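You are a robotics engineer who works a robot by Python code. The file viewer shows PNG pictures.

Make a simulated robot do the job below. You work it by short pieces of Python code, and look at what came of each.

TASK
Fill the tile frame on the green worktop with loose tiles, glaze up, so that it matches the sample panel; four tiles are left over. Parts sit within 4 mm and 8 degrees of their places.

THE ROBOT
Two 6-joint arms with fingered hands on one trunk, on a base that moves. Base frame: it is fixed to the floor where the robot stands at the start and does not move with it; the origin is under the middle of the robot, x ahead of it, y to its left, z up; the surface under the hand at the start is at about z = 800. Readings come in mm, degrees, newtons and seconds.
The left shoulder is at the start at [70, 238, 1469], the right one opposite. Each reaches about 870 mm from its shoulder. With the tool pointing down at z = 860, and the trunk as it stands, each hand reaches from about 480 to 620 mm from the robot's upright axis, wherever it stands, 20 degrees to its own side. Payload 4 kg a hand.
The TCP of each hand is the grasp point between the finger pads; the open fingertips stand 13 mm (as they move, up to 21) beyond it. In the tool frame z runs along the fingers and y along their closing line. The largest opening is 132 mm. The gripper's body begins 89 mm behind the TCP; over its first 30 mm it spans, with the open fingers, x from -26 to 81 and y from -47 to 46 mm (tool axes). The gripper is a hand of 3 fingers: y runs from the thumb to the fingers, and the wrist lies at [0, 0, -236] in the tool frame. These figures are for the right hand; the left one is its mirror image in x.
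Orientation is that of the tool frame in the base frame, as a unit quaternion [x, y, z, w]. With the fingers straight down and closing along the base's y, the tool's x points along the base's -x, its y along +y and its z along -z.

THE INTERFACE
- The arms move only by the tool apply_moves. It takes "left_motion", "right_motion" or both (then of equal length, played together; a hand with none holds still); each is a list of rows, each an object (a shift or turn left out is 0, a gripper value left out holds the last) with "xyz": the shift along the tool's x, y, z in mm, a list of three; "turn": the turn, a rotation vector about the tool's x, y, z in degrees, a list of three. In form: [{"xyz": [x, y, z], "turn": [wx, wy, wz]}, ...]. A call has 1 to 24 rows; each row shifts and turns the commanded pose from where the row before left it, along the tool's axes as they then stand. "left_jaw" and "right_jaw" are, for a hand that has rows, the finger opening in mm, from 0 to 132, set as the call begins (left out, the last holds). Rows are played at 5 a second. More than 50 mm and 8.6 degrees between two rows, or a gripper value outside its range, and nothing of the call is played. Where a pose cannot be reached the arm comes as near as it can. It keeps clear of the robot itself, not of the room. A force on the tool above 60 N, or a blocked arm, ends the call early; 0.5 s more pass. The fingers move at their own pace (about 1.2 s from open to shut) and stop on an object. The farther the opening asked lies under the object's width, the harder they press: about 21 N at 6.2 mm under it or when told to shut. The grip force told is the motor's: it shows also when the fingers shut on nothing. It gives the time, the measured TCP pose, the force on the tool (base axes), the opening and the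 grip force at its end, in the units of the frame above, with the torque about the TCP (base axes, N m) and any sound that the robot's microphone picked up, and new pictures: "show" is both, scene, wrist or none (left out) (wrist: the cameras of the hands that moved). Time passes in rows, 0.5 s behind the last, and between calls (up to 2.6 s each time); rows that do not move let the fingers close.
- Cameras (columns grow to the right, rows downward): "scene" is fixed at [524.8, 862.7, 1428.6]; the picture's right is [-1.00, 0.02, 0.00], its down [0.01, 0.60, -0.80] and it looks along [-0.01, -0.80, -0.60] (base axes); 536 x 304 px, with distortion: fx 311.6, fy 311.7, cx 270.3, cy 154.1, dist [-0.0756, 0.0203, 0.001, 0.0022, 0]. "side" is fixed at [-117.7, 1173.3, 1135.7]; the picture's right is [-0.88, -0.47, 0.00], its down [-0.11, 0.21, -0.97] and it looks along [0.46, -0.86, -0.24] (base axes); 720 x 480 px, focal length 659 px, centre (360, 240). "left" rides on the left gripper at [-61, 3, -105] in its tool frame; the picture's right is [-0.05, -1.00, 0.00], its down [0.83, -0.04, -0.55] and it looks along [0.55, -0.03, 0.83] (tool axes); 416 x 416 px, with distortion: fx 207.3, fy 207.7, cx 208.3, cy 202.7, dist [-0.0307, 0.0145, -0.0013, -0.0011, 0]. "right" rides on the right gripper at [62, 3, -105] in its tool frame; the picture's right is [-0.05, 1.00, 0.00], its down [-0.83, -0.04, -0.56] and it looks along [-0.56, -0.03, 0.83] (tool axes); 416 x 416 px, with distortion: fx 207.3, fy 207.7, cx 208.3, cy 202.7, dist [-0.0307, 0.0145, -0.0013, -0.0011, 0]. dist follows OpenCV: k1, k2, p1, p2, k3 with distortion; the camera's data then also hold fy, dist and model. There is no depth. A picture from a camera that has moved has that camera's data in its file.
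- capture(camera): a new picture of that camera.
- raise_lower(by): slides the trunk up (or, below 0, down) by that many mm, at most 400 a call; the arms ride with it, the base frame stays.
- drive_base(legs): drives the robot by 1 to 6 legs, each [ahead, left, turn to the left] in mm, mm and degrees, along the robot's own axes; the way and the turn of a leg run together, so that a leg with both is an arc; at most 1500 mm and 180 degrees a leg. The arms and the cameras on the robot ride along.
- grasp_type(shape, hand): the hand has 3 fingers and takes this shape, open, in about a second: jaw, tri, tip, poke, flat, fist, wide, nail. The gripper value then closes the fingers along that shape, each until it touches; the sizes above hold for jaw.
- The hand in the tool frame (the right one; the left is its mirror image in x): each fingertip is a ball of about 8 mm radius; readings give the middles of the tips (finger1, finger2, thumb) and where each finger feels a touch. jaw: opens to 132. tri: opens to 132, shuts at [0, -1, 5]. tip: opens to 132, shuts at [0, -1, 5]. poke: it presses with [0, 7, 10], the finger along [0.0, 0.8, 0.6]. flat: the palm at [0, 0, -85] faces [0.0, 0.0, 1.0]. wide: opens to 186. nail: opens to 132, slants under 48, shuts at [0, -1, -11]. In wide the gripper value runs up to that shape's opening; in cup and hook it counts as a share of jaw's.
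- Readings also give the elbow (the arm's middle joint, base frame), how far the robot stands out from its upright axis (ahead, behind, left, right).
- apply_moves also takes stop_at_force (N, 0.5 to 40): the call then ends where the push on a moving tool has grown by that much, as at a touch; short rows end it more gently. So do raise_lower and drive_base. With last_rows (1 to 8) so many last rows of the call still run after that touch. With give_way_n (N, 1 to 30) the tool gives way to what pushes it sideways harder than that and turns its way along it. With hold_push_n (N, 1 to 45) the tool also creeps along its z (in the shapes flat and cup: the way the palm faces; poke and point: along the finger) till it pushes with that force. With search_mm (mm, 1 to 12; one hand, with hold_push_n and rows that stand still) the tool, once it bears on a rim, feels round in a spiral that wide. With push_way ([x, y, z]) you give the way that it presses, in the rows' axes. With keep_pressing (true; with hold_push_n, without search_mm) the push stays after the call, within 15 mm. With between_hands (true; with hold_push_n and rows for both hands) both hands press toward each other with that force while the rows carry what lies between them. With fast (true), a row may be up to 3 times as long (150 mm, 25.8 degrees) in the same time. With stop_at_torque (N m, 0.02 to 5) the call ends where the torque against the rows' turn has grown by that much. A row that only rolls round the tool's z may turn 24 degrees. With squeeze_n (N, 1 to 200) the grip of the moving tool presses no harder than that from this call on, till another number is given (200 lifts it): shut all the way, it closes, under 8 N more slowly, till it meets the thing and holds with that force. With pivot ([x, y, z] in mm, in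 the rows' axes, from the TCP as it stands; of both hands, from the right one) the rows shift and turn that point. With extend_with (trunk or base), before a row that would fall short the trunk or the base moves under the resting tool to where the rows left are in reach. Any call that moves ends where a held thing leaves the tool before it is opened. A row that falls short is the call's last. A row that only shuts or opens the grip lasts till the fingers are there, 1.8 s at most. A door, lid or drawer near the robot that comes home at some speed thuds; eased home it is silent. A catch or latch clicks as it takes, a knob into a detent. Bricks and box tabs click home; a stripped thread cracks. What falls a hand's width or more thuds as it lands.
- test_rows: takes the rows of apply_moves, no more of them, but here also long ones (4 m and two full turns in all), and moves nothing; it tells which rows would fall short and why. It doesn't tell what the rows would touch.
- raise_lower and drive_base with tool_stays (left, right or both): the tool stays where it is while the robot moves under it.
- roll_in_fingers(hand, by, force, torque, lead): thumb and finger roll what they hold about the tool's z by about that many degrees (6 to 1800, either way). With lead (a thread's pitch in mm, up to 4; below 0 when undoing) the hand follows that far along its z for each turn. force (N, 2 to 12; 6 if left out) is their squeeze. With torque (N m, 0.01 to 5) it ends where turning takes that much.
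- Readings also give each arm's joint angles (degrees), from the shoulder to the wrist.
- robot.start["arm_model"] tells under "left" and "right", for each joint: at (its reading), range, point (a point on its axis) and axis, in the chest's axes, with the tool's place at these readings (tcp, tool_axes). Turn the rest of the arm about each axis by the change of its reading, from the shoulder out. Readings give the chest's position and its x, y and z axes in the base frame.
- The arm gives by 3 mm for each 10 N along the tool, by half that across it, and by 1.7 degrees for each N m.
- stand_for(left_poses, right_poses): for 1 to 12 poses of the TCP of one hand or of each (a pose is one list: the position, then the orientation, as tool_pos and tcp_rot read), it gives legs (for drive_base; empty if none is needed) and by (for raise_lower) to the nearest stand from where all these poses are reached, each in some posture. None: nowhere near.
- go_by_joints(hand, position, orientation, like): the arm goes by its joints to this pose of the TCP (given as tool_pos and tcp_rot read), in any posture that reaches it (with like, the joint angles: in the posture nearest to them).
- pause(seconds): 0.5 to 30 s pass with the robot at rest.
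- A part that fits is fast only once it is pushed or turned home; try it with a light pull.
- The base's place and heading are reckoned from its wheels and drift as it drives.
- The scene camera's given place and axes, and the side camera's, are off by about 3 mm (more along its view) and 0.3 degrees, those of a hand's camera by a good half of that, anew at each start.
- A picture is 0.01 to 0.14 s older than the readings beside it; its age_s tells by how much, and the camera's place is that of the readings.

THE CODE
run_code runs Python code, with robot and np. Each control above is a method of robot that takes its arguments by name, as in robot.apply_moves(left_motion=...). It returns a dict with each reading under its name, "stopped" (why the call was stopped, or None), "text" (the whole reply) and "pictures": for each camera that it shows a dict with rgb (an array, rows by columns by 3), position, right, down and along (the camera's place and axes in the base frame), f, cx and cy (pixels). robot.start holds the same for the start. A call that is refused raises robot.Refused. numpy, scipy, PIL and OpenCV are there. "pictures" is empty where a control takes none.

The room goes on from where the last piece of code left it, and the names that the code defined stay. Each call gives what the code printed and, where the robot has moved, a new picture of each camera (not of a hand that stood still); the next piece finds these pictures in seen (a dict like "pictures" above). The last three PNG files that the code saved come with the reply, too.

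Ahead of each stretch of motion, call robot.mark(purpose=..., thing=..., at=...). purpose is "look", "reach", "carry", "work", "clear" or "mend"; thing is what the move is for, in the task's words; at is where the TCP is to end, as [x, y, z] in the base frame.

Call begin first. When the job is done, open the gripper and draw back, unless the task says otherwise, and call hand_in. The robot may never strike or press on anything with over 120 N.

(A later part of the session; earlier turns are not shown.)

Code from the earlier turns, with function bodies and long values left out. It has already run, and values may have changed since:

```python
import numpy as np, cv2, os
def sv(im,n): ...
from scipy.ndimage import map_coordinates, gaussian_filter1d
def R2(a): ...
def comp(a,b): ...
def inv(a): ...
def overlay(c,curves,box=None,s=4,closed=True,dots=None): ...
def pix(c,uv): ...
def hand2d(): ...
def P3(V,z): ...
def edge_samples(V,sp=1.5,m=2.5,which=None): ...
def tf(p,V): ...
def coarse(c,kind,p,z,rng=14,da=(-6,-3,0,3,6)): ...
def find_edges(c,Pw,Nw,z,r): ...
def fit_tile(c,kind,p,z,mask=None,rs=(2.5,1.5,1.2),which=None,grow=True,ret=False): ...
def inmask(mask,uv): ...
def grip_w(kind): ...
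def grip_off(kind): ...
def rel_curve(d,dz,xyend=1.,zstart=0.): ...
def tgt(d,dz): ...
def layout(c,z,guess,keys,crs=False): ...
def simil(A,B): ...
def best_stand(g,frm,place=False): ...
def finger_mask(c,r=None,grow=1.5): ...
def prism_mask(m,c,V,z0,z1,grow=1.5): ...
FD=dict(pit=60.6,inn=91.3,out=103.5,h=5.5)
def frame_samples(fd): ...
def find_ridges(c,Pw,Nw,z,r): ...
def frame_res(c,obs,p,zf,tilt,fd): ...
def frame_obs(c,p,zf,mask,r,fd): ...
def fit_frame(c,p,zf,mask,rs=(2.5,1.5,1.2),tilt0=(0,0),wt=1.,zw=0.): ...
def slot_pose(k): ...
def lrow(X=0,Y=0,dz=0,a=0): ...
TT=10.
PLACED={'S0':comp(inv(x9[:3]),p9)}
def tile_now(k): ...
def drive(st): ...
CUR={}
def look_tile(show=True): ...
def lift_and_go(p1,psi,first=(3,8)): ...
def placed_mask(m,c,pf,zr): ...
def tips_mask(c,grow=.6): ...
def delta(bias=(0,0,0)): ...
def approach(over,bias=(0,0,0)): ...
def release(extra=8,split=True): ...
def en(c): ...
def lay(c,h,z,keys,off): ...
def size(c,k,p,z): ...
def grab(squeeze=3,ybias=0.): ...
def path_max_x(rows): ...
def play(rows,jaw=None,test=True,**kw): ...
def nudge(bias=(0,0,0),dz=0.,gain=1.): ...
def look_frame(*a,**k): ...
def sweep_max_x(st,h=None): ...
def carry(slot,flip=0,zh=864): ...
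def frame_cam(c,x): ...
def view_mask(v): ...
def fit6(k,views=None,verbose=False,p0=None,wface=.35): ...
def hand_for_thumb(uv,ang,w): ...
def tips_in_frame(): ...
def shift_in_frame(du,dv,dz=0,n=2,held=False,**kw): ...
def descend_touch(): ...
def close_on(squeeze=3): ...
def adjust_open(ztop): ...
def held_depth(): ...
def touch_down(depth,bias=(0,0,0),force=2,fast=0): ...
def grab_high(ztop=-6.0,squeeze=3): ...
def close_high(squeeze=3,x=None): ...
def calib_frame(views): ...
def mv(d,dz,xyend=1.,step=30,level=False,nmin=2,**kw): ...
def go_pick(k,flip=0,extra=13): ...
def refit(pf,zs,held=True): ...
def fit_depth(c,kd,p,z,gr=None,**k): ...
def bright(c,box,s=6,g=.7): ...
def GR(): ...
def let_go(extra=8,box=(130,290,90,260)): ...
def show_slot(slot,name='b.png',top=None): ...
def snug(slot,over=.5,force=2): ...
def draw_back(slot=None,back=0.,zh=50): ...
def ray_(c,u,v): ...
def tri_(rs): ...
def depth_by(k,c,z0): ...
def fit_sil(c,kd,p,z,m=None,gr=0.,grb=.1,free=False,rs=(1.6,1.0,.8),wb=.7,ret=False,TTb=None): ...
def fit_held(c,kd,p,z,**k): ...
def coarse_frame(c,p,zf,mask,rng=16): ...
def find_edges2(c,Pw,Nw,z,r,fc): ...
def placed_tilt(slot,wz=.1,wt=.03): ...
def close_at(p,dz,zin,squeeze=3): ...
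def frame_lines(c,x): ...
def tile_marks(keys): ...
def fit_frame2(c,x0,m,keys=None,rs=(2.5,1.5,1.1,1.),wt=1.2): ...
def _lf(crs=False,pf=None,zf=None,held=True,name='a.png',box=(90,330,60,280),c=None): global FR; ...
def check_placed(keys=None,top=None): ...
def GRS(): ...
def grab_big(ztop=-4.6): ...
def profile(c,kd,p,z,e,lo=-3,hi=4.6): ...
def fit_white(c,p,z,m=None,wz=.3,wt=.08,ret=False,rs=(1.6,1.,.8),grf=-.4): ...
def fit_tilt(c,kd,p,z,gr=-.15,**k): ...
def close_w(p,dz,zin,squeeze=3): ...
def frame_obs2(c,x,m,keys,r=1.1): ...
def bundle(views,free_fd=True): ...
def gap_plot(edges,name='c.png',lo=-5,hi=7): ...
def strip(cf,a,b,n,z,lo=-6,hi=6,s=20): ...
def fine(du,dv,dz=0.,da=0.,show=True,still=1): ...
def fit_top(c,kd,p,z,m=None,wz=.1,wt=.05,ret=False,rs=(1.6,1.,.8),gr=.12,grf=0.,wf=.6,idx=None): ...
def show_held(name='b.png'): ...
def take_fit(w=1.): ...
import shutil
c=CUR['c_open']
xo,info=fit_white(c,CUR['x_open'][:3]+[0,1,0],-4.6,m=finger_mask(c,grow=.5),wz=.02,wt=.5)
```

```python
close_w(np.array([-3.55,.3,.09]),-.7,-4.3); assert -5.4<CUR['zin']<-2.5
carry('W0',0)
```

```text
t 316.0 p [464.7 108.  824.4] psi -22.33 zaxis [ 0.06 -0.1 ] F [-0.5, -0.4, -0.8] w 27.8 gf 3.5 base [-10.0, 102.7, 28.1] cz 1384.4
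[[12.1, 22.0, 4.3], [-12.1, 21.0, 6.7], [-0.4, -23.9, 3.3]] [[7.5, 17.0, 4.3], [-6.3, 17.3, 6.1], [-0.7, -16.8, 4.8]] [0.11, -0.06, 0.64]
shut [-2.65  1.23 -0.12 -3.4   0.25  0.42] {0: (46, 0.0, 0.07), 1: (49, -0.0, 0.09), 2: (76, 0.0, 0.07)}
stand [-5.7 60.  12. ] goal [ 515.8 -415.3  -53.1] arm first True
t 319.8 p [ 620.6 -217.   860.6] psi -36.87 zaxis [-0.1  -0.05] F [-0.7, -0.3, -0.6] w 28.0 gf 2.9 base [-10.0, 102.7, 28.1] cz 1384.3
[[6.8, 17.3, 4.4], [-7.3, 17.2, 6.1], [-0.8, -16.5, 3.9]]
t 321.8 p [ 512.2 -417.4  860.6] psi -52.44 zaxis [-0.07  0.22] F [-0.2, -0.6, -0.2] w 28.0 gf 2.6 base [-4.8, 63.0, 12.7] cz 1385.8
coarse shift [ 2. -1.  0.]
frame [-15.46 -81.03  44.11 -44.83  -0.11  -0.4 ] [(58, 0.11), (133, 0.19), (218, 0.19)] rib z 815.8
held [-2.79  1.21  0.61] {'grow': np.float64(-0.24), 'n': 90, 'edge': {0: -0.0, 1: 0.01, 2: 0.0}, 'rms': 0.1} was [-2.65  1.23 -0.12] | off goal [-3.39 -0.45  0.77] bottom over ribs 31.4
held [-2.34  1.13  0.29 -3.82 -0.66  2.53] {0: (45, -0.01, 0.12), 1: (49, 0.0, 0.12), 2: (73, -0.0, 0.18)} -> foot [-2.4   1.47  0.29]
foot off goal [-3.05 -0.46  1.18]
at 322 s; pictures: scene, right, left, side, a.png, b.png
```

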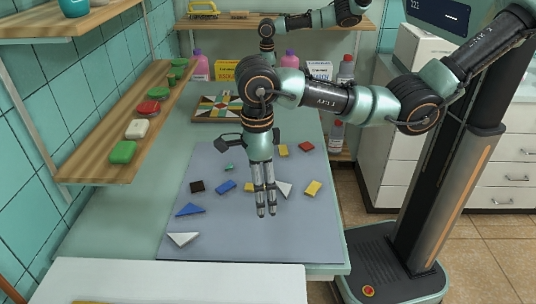

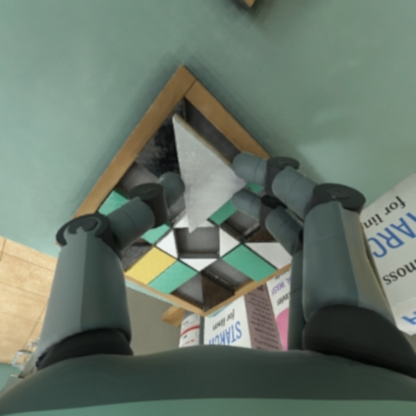

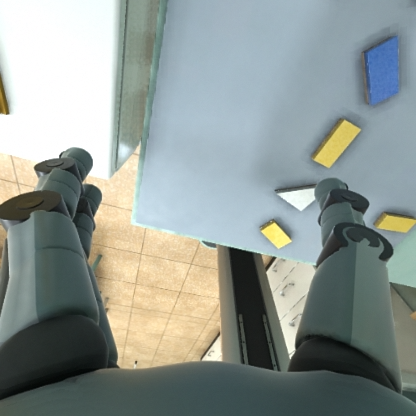

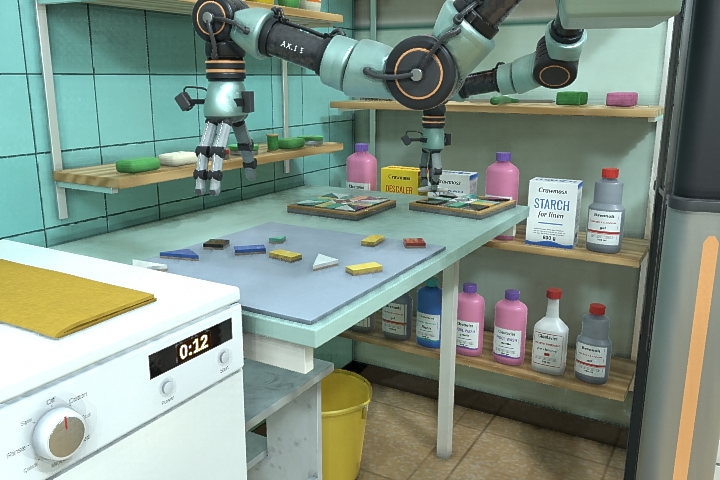

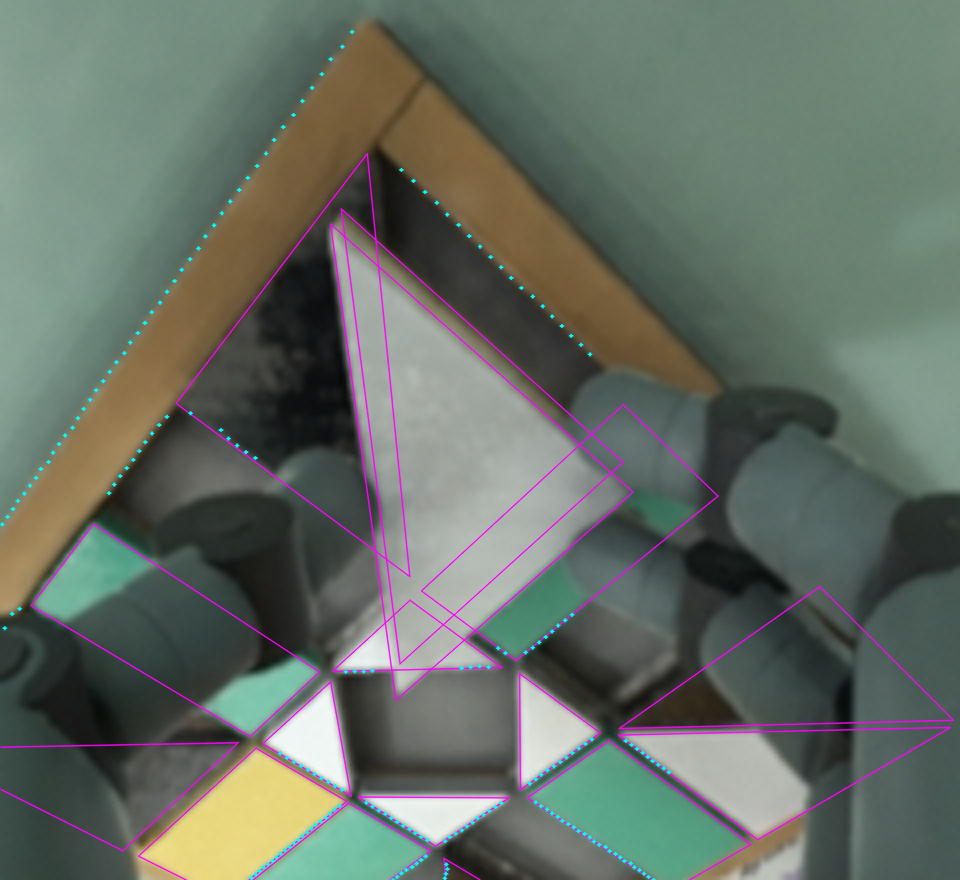

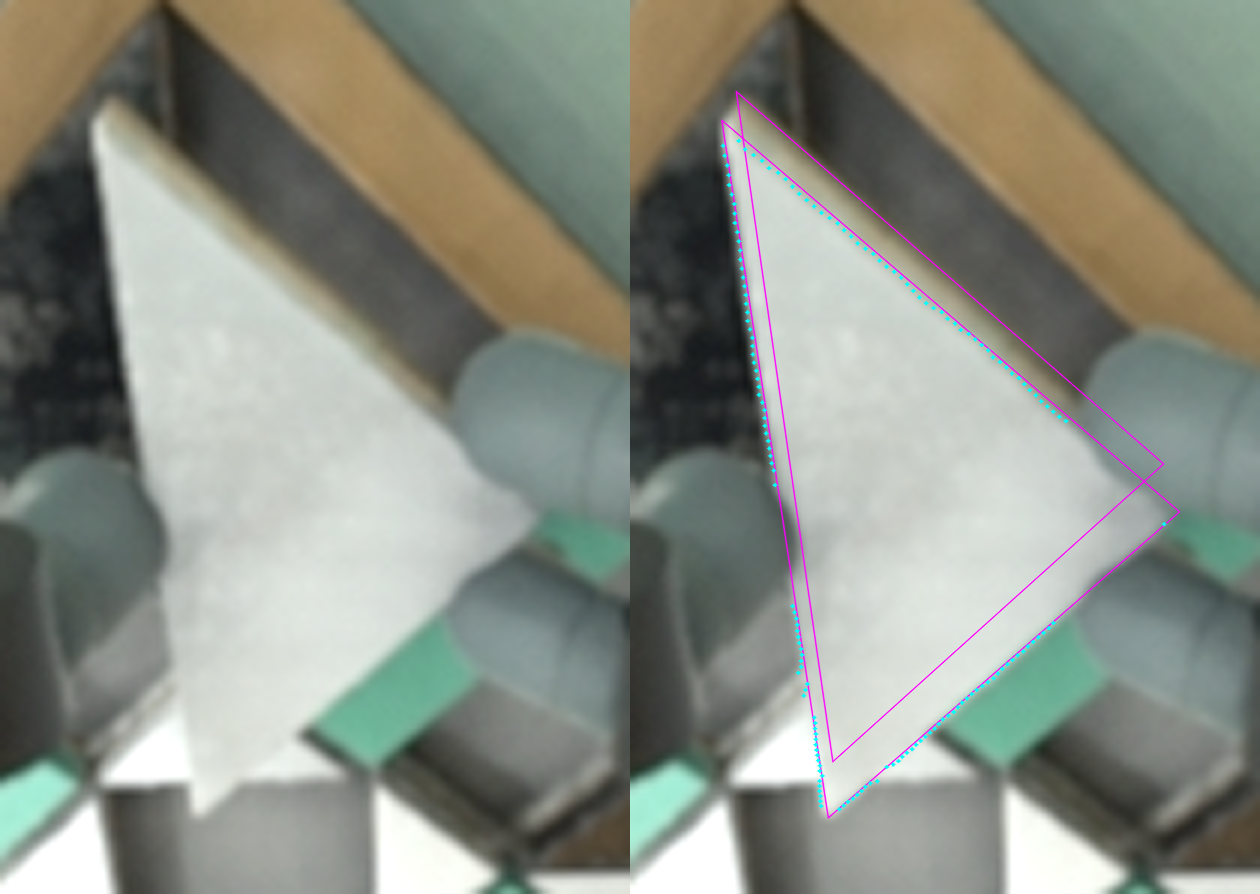

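```python
take_fit(); CUR['zin']=-3.7; approach(9.8); fit6('Y2',verbose=True)
```

```text
t 322.7 p [ 516.4 -417.1  840.2] psi -53.53 zaxis [-0.22  0.29] F [0.2, 0.1, -0.5] w 28.0 gf 2.4 base [-4.8, 63.0, 12.7] cz 1385.8
frame [-15.88 -85.2   45.3  -24.5   -0.12  -0.45] [(35, 0.19), (117, 0.23), (249, 0.28)] rib z 815.7
held [-2.83  1.02  0.33] {'grow': np.float64(-0.13), 'n': 90, 'edge': {0: -0.0, 1: 0.0, 2: -0.0}, 'rms': 0.1} was [-2.4   1.47  0.29] | off goal [ 1.23  0.78 -0.01] bottom over ribs 10.8
held [-2.5   1.25  0.15 -3.74  0.35  1.59] {0: (44, -0.0, 0.05), 1: (49, -0.0, 0.1), 2: (74, -0.0, 0.14)} -> foot [-2.39  1.42  0.15]
foot off goal [ 1.21  0.74 -0.15]
Y2 pose [-59.71  13.75 -89.74] dz -0.1 tilt [-0.1  1.5] grow 0.01 corners [(-88, 28, 0.3), (-88, 0, -0.5), (-31, 0, -0.6), (-31, 28, 0.2)] views 4
   0 [  1.  10. 130.] {0: 0.07, 1: 0.1, 2: 0.1, 3: 0.09}
   1 [-11.  12. 156.] {0: -0.12, 1: -0.0, 2: 0.2, 3: -0.1}
   2 [113.  88. 151.] {1: 0.09, 2: -0.19}
   3 [118.  89. 131.] {1: -0.11, 2: -0.08}
at 323 s; pictures: scene, right, side, a.png, b.png
```

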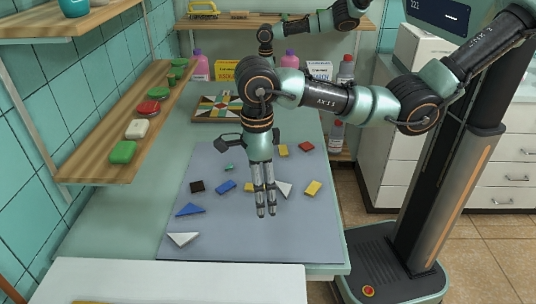

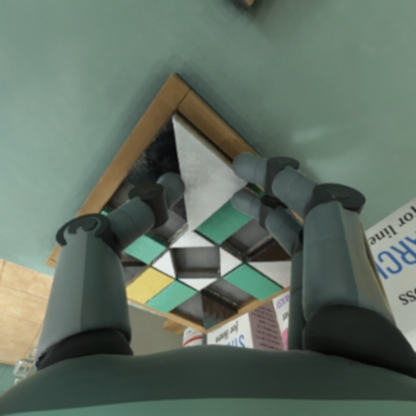

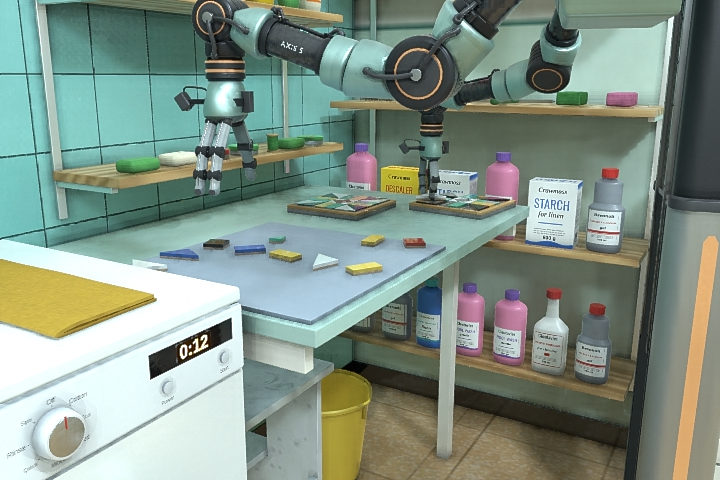

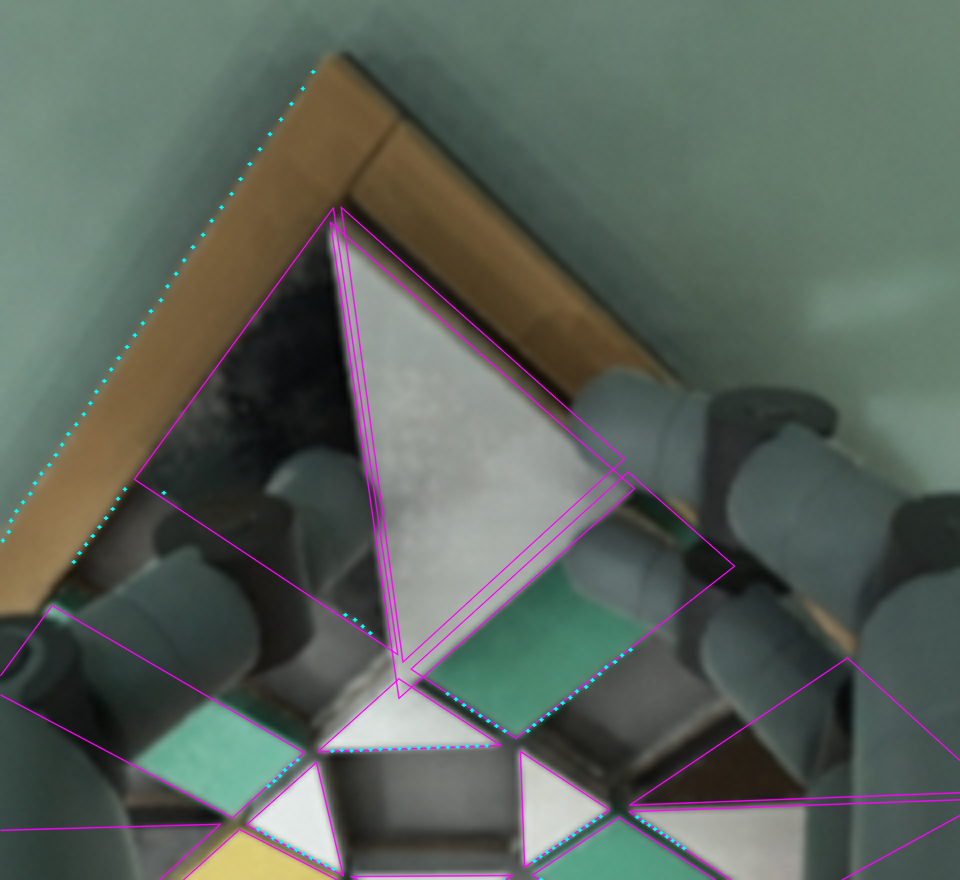

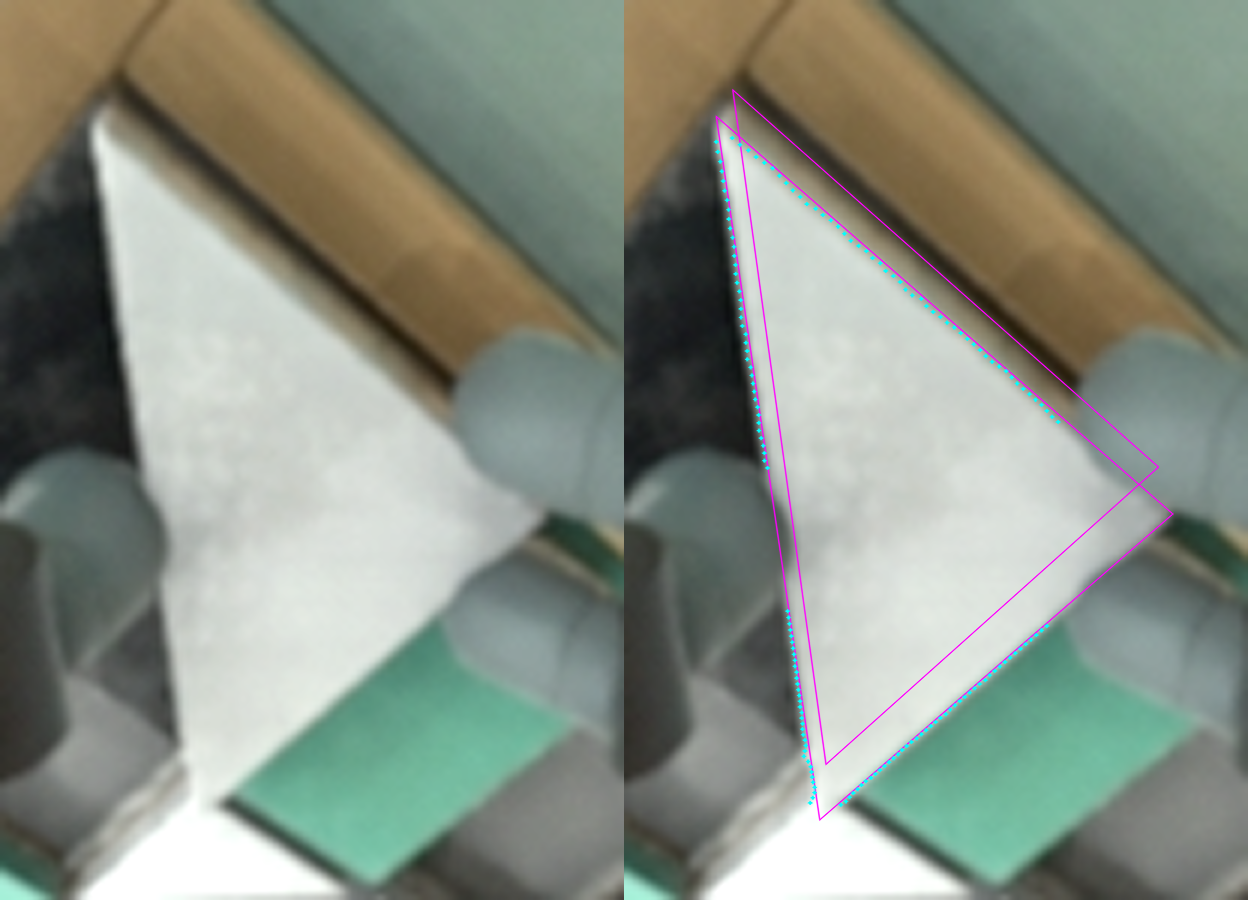

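```python
def rim_check():
    c,x=CUR['c'],CUR['x']; cf=frame_cam(c,x); i=int(CUR['slot'][1]); Rr=R2(90*i); q=comp(inv(x[:3]),CUR['inh_fit']); ql=Rr.T@q[:2]; cp=Rr.T@cf['position'][:2]; cz=cf['position'][2]
    im,o=strip(cf,Rr@[89.6,58],Rr@[89.6,80],Rr@[-1,0],FD['h'],-4,6); pr=im.mean(1); L=pr.mean(1); g=gaussian_filter1d(L,3,order=1)
    a=o[(o>-2)&(o<2)][g[(o>-2)&(o<2)].argmin()]; print(np.c_[o,pr][::6].round(1).T)
    zb=CUR['zin']-TT-x[3]; ub=ql[0]+18.73; print('rim edge at %.2f; tile foot predicted at %.2f, model gap %.2f'%(a,89.6-(cp[0]+(ub-cp[0])*(cz-FD['h'])/(cz-zb-.6)),89.6-ub))
rim_check(); c,x=CUR['c'],CUR['x']; sv(overlay(c,frame_lines(c,x),(40,330,50,340),3),'c.png')
```

```text
[[ -4.   -3.7  -3.4  -3.1  -2.8  -2.5  -2.2  -1.9  -1.6  -1.3  -1.   -0.7  -0.4  -0.1   0.2   0.5   0.8   1.1   1.4   1.7   2.    2.3   2.6   2.9   3.2   3.5   3.8   4.1   4.4   4.7   5.    5.3   5.6   5.9]
 [ 80.2  79.5  78.8  78.   77.4  76.7  76.   75.6  76.1  76.7  75.4  69.5  58.7  45.6  33.9  26.5  24.7  27.7  33.9  42.3  52.1  62.1  72.   81.8  90.4  96.8 101.2 104.8 109.5 116.1 124.7 134.3 143.4 150.2]
 [ 63.5  63.   62.4  61.8  61.3  60.7  60.2  60.1  60.9  62.2  62.1  58.   49.2  38.2  28.6  22.9  21.9  24.9  30.7  38.3  47.3  56.6  66.   75.5  84.2  91.2  96.4 101.4 108.  116.8 127.5 139.  149.5 157.2]
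 [ 37.4  37.   36.6  36.1  35.7  35.3  34.9  35.1  36.6  39.4  41.4  40.   34.5  26.8  20.   16.   15.6  18.2  22.6  28.4  35.2  42.4  50.   58.1  65.9  72.4  77.9  84.   92.  102.7 115.3 128.7 140.8 149.7]]
rim edge at -0.20; tile foot predicted at 1.71, model gap -0.19
at 323 s; pictures: c.png
```

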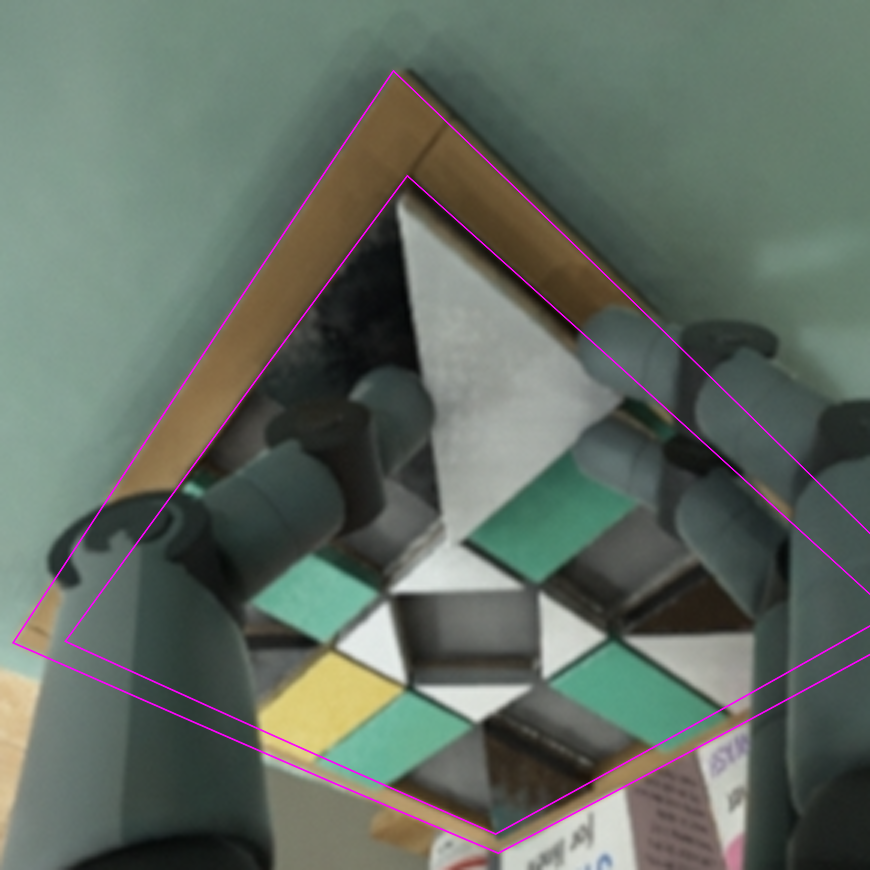

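```python
take_fit(.5); fine(-.8,-.6,-1.3); rim_check()
```

```text
t 323.4 p [ 515.3 -418.9  838.2] psi -53.53 zaxis [-0.33  0.25] F [0.0, -0.5, 0.1] w 27.4 gf 3.2 base [-4.8, 63.0, 12.7] cz 1385.8
frame [-15.95 -83.13  45.29 -22.89  -0.11  -0.38] [(35, 0.2), (111, 0.2), (234, 0.2)] rib z 815.3
held [-2.58  1.03  0.16] {'grow': np.float64(0.02), 'n': 87, 'edge': {0: 0.02, 1: -0.01, 2: -0.0}, 'rms': 0.02} was [-2.39  1.44  0.22] | off goal [-0.21 -0.73 -0.07] bottom over ribs 9.2
asked [-0.8 -0.6 -1.3  0. ] got [-1.43 -1.5  -1.62  0.01] joints [-0.3  0.1  0.  -0.1  0.2  0.3 -0.1]
held [-2.35  1.39  0.06 -3.71 -0.58  0.28] {0: (47, -0.01, 0.08), 1: (49, 0.0, 0.1), 2: (71, -0.01, 0.08)} -> foot [-2.4   1.33  0.06]
foot off goal [-0.29 -0.81 -0.23]
[[ -4.   -3.7  -3.4  -3.1  -2.8  -2.5  -2.2  -1.9  -1.6  -1.3  -1.   -0.7  -0.4  -0.1   0.2   0.5   0.8   1.1   1.4   1.7   2.    2.3   2.6   2.9   3.2   3.5   3.8   4.1   4.4   4.7   5.    5.3   5.6   5.9]
 [ 94.3  93.3  92.4  91.5  90.4  89.4  88.4  87.9  88.1  88.4  87.1  82.2  72.3  59.2  46.7  38.4  34.4  32.8  32.1  32.   33.1  36.7  43.9  53.9  65.9  78.6  90.5 100.1 107.1 112.6 118.9 128.  139.5 151.7]
 [ 75.4  74.6  73.9  73.1  72.2  71.3  70.7  70.4  71.   72.   72.   68.9  61.5  51.1  41.3  35.1  32.6  31.9  31.6  31.5  32.   34.9  41.1  49.9  60.8  72.8  84.5  94.3 101.9 108.8 117.3 128.8 142.7 156.9]
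 [ 45.5  44.9  44.5  44.   43.3  42.6  42.1  42.4  43.8  46.3  48.5  48.5  44.7  38.1  31.8  28.4  28.   28.5  28.4  27.5  26.6  27.6  31.3  37.6  46.   55.7  65.6  74.3  81.6  89.   98.8 112.3 128.5 145. ]]
rim edge at -0.15; tile foot predicted at 2.83, model gap 1.31
at 323 s; pictures: scene, side, a.png, b.png
```

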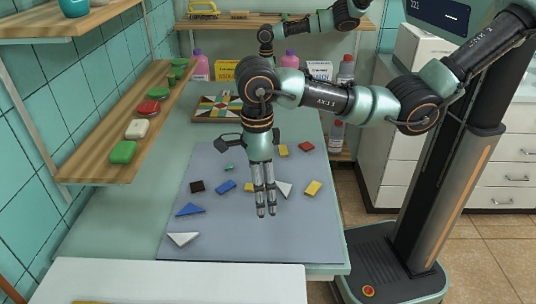

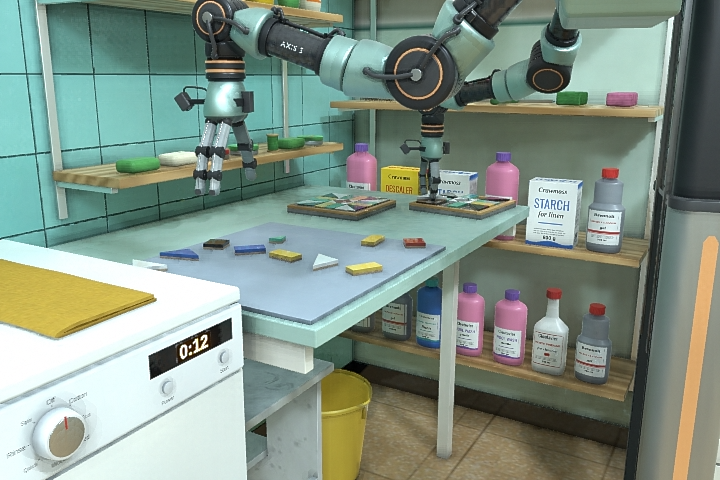

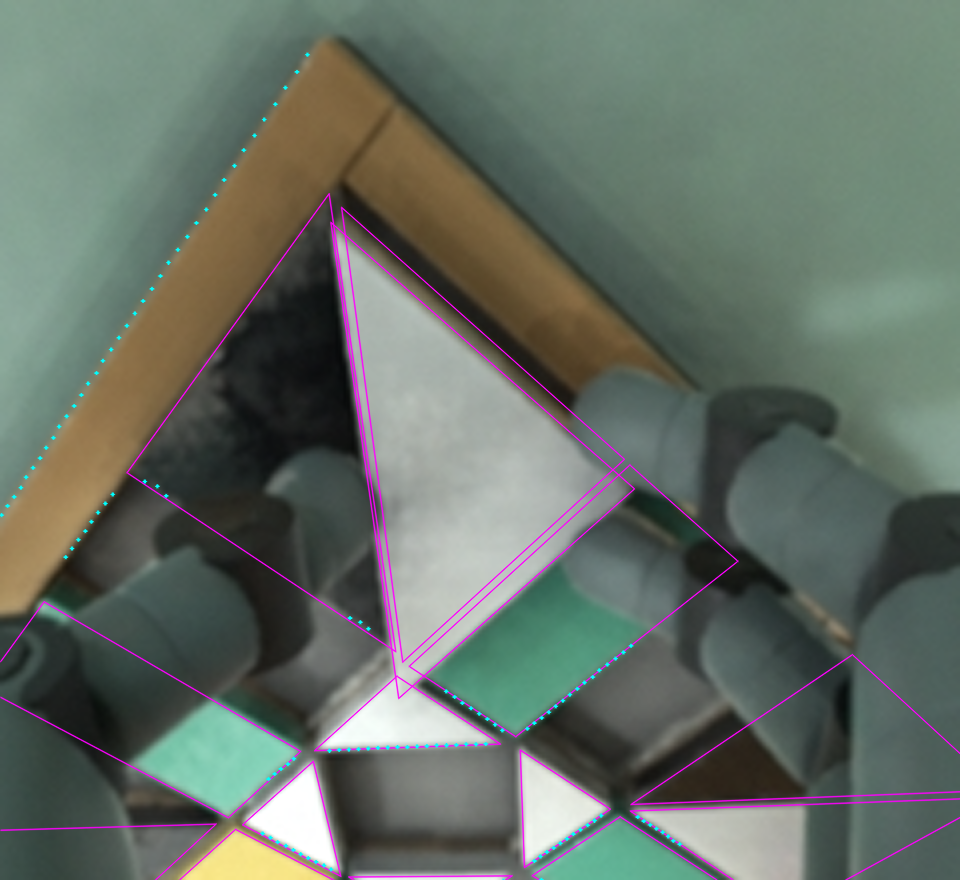

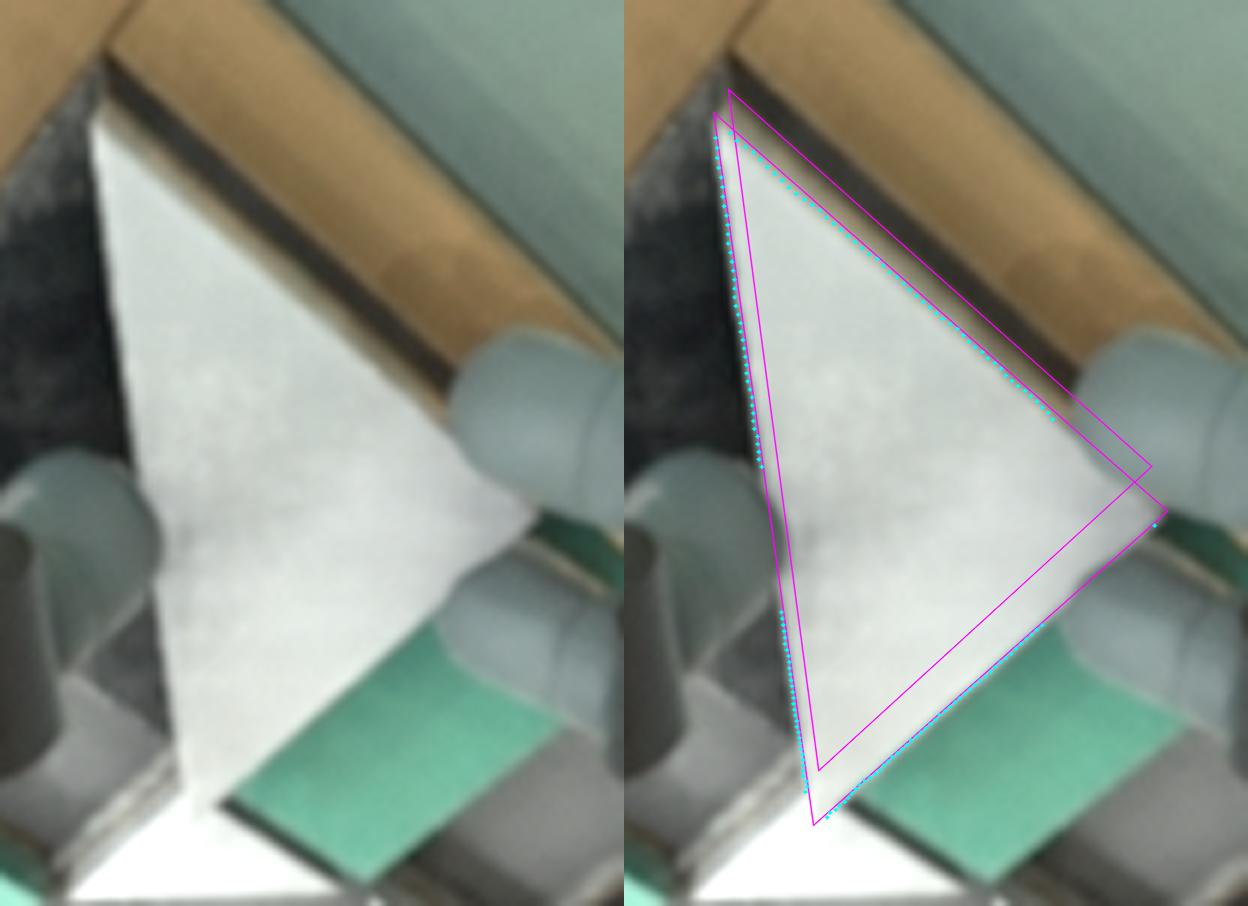

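```python
take_fit(.5); fine(.45,.7,.1); rim_check()
```

```text
t 323.9 p [ 515.3 -416.6  838.9] psi -53.53 zaxis [-0.22  0.29] F [-0.6, -0.4, -0.6] w 27.4 gf 2.9 base [-4.8, 63.0, 12.7] cz 1385.8
frame [-15.84 -84.76  45.2  -23.1   -0.08  -0.39] [(34, 0.2), (116, 0.2), (241, 0.2)] rib z 815.8
held [-2.57  1.04  0.1 ] {'grow': np.float64(0.03), 'n': 88, 'edge': {0: 0.0, 1: 0.0, 2: 0.0}, 'rms': 0.09} was [-2.4   1.39  0.14] | off goal [ 0.75  0.56 -0.06] bottom over ribs 9.4
asked [0.45 0.7  0.1  0.  ] got [1.   1.34 0.21 0.09] joints [ 0.3 -0.2  0.   0.  -0.3 -0.1  0. ]
held [-2.35  1.46 -0.   -3.58 -0.35  0.39] {0: (47, 0.0, 0.12), 1: (49, -0.0, 0.1), 2: (73, 0.0, 0.12)} -> foot [-2.36  1.42 -0.  ]
foot off goal [ 0.8   0.56 -0.2 ]
[[ -4.   -3.7  -3.4  -3.1  -2.8  -2.5  -2.2  -1.9  -1.6  -1.3  -1.   -0.7  -0.4  -0.1   0.2   0.5   0.8   1.1   1.4   1.7   2.    2.3   2.6   2.9   3.2   3.5   3.8   4.1   4.4   4.7   5.    5.3   5.6   5.9]
 [ 82.5  81.7  80.7  79.7  78.9  78.3  77.5  76.5  76.2  76.8  76.9  74.2  66.9  55.   41.4  30.2  24.6  25.2  30.5  38.9  49.2  60.1  71.2  81.5  89.9  96.2 102.  109.1 118.3 129.2 140.3 149.7 156.1 159.6]
 [ 65.6  65.   64.2  63.2  62.5  62.   61.3  60.5  60.5  61.6  62.8  61.6  55.9  46.1  34.6  25.2  20.9  22.2  27.5  35.6  45.5  55.9  66.5  76.7  85.4  92.5  99.6 108.3 119.7 132.7 145.5 156.3 163.8 167.9]
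 [ 38.9  38.4  37.7  37.   36.7  36.4  35.9  35.4  36.   38.1  40.6  41.4  38.6  31.8  23.4  16.6  13.8  15.3  19.7  26.2  33.9  42.2  50.9  59.5  67.2  74.3  81.9  91.9 105.  120.  134.8 147.3 156.  160.9]]
rim edge at 0.05; tile foot predicted at 1.78, model gap 0.22
at 324 s; pictures: scene, side, a.png, b.png
```

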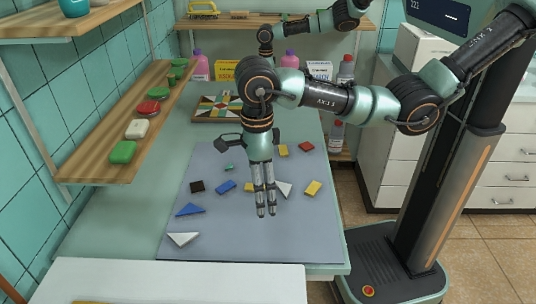

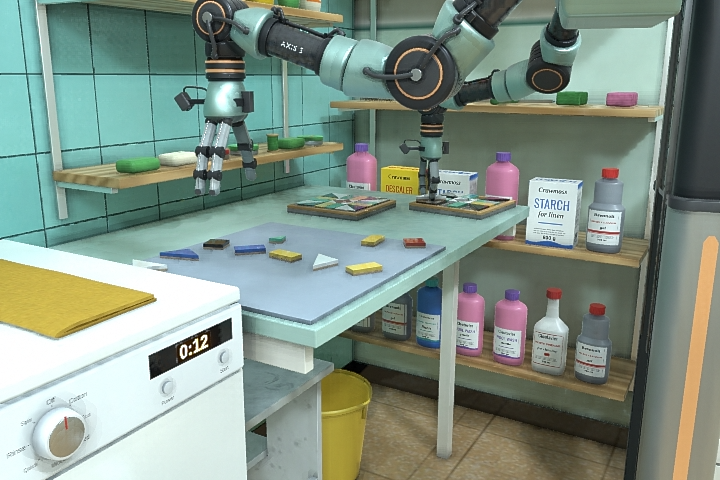

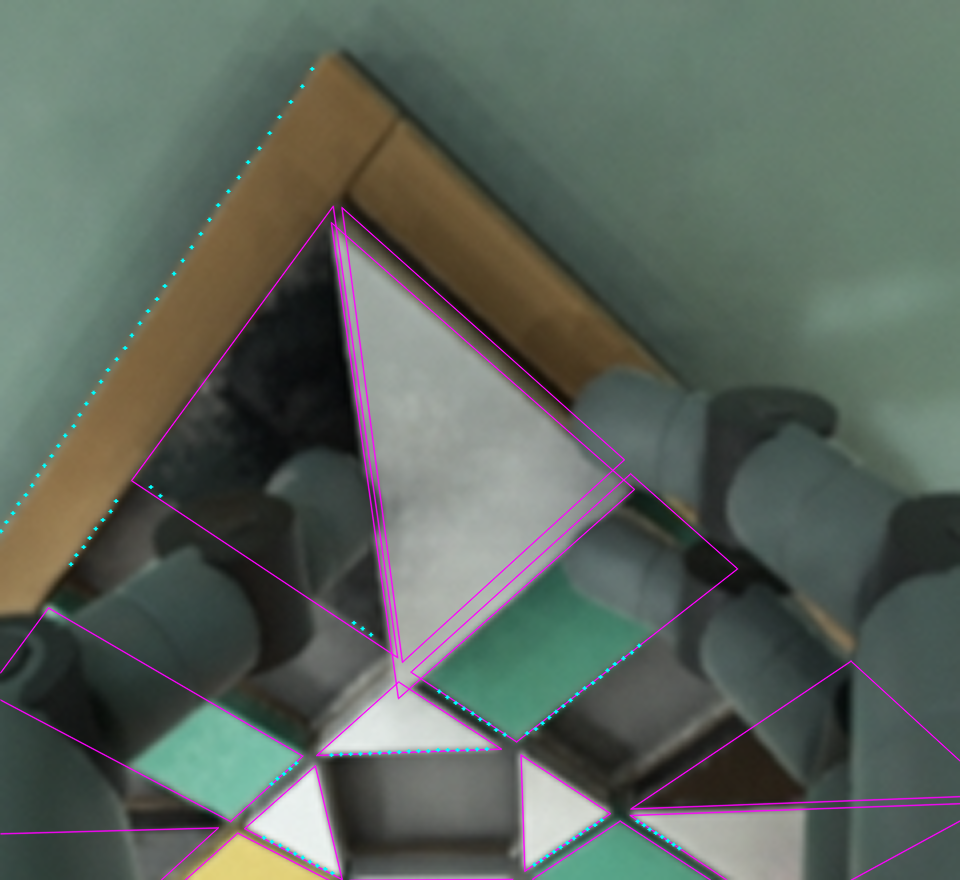

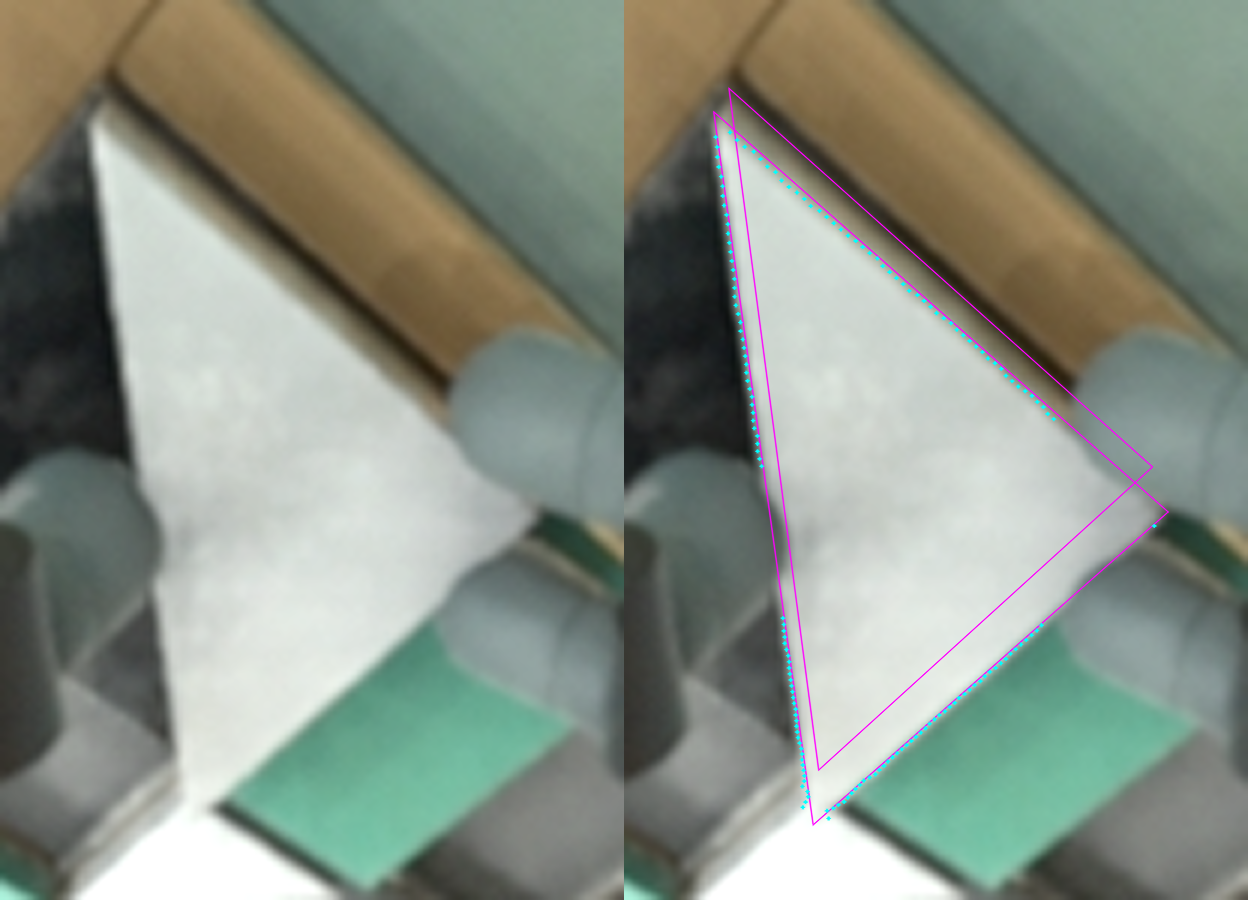

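```python
fine(-.35,-.27,0.); rim_check()
```

```text
t 324.4 p [ 514.6 -415.5  838.4] psi -53.53 zaxis [-0.33  0.25] F [-0.1, -0.2, 0.2] w 27.4 gf 3.1 base [-4.8, 63.0, 12.7] cz 1385.8
frame [-15.13 -84.25  45.19 -22.37  -0.05  -0.41] [(34, 0.2), (112, 0.23), (243, 0.28)] rib z 816.0
held [-2.58  1.02  0.08] {'grow': np.float64(0.03), 'n': 88, 'edge': {0: -0.0, 1: 0.01, 2: -0.0}, 'rms': 0.09} was [-2.4   1.39  0.14] | off goal [-0.12  0.72 -0.05] bottom over ribs 8.7
asked [-0.35 -0.27  0.    0.  ] got [-0.87  0.16 -0.73  0.01] joints [-0.2  0.   0.   0.1  0.   0.   0.1]
held [-2.36  1.39 -0.01 -3.66 -0.67  0.33] {0: (46, -0.0, 0.09), 1: (49, 0.01, 0.09), 2: (74, 0.0, 0.11)} -> foot [-2.42  1.34 -0.01]
foot off goal [-0.18  0.7  -0.2 ]
[[ -4.   -3.7  -3.4  -3.1  -2.8  -2.5  -2.2  -1.9  -1.6  -1.3  -1.   -0.7  -0.4  -0.1   0.2   0.5   0.8   1.1   1.4   1.7   2.    2.3   2.6   2.9   3.2   3.5   3.8   4.1   4.4   4.7   5.    5.3   5.6   5.9]
 [ 86.7  86.1  85.3  84.1  83.   82.2  81.5  80.8  80.6  80.9  80.7  78.4  72.2  61.4  48.3  36.8  29.7  26.8  26.4  27.7  31.3  38.   47.2  58.   69.4  80.5  89.9  96.9 102.3 108.8 117.8 129.  141.  151.9]
 [ 69.1  68.7  67.9  66.9  66.1  65.4  64.8  64.3  64.3  65.1  65.7  64.7  60.3  51.8  41.   31.7  26.6  25.   25.2  26.3  29.3  35.   43.4  53.5  64.2  74.8  84.3  92.   98.8 107.  118.3 131.9 146.  158.5]
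 [ 41.5  41.3  40.9  40.1  39.4  38.9  38.5  38.2  38.6  40.1  42.4  43.7  42.   36.8  29.6  23.4  20.6  20.3  20.7  21.2  22.6  26.3  32.3  39.8  48.3  57.4  65.8  73.1  80.3  89.8 102.9 118.5 134.7 149.1]]
rim edge at 0.10; tile foot predicted at 2.60, model gap 1.19
at 324 s; pictures: scene, side, a.png, b.png
```

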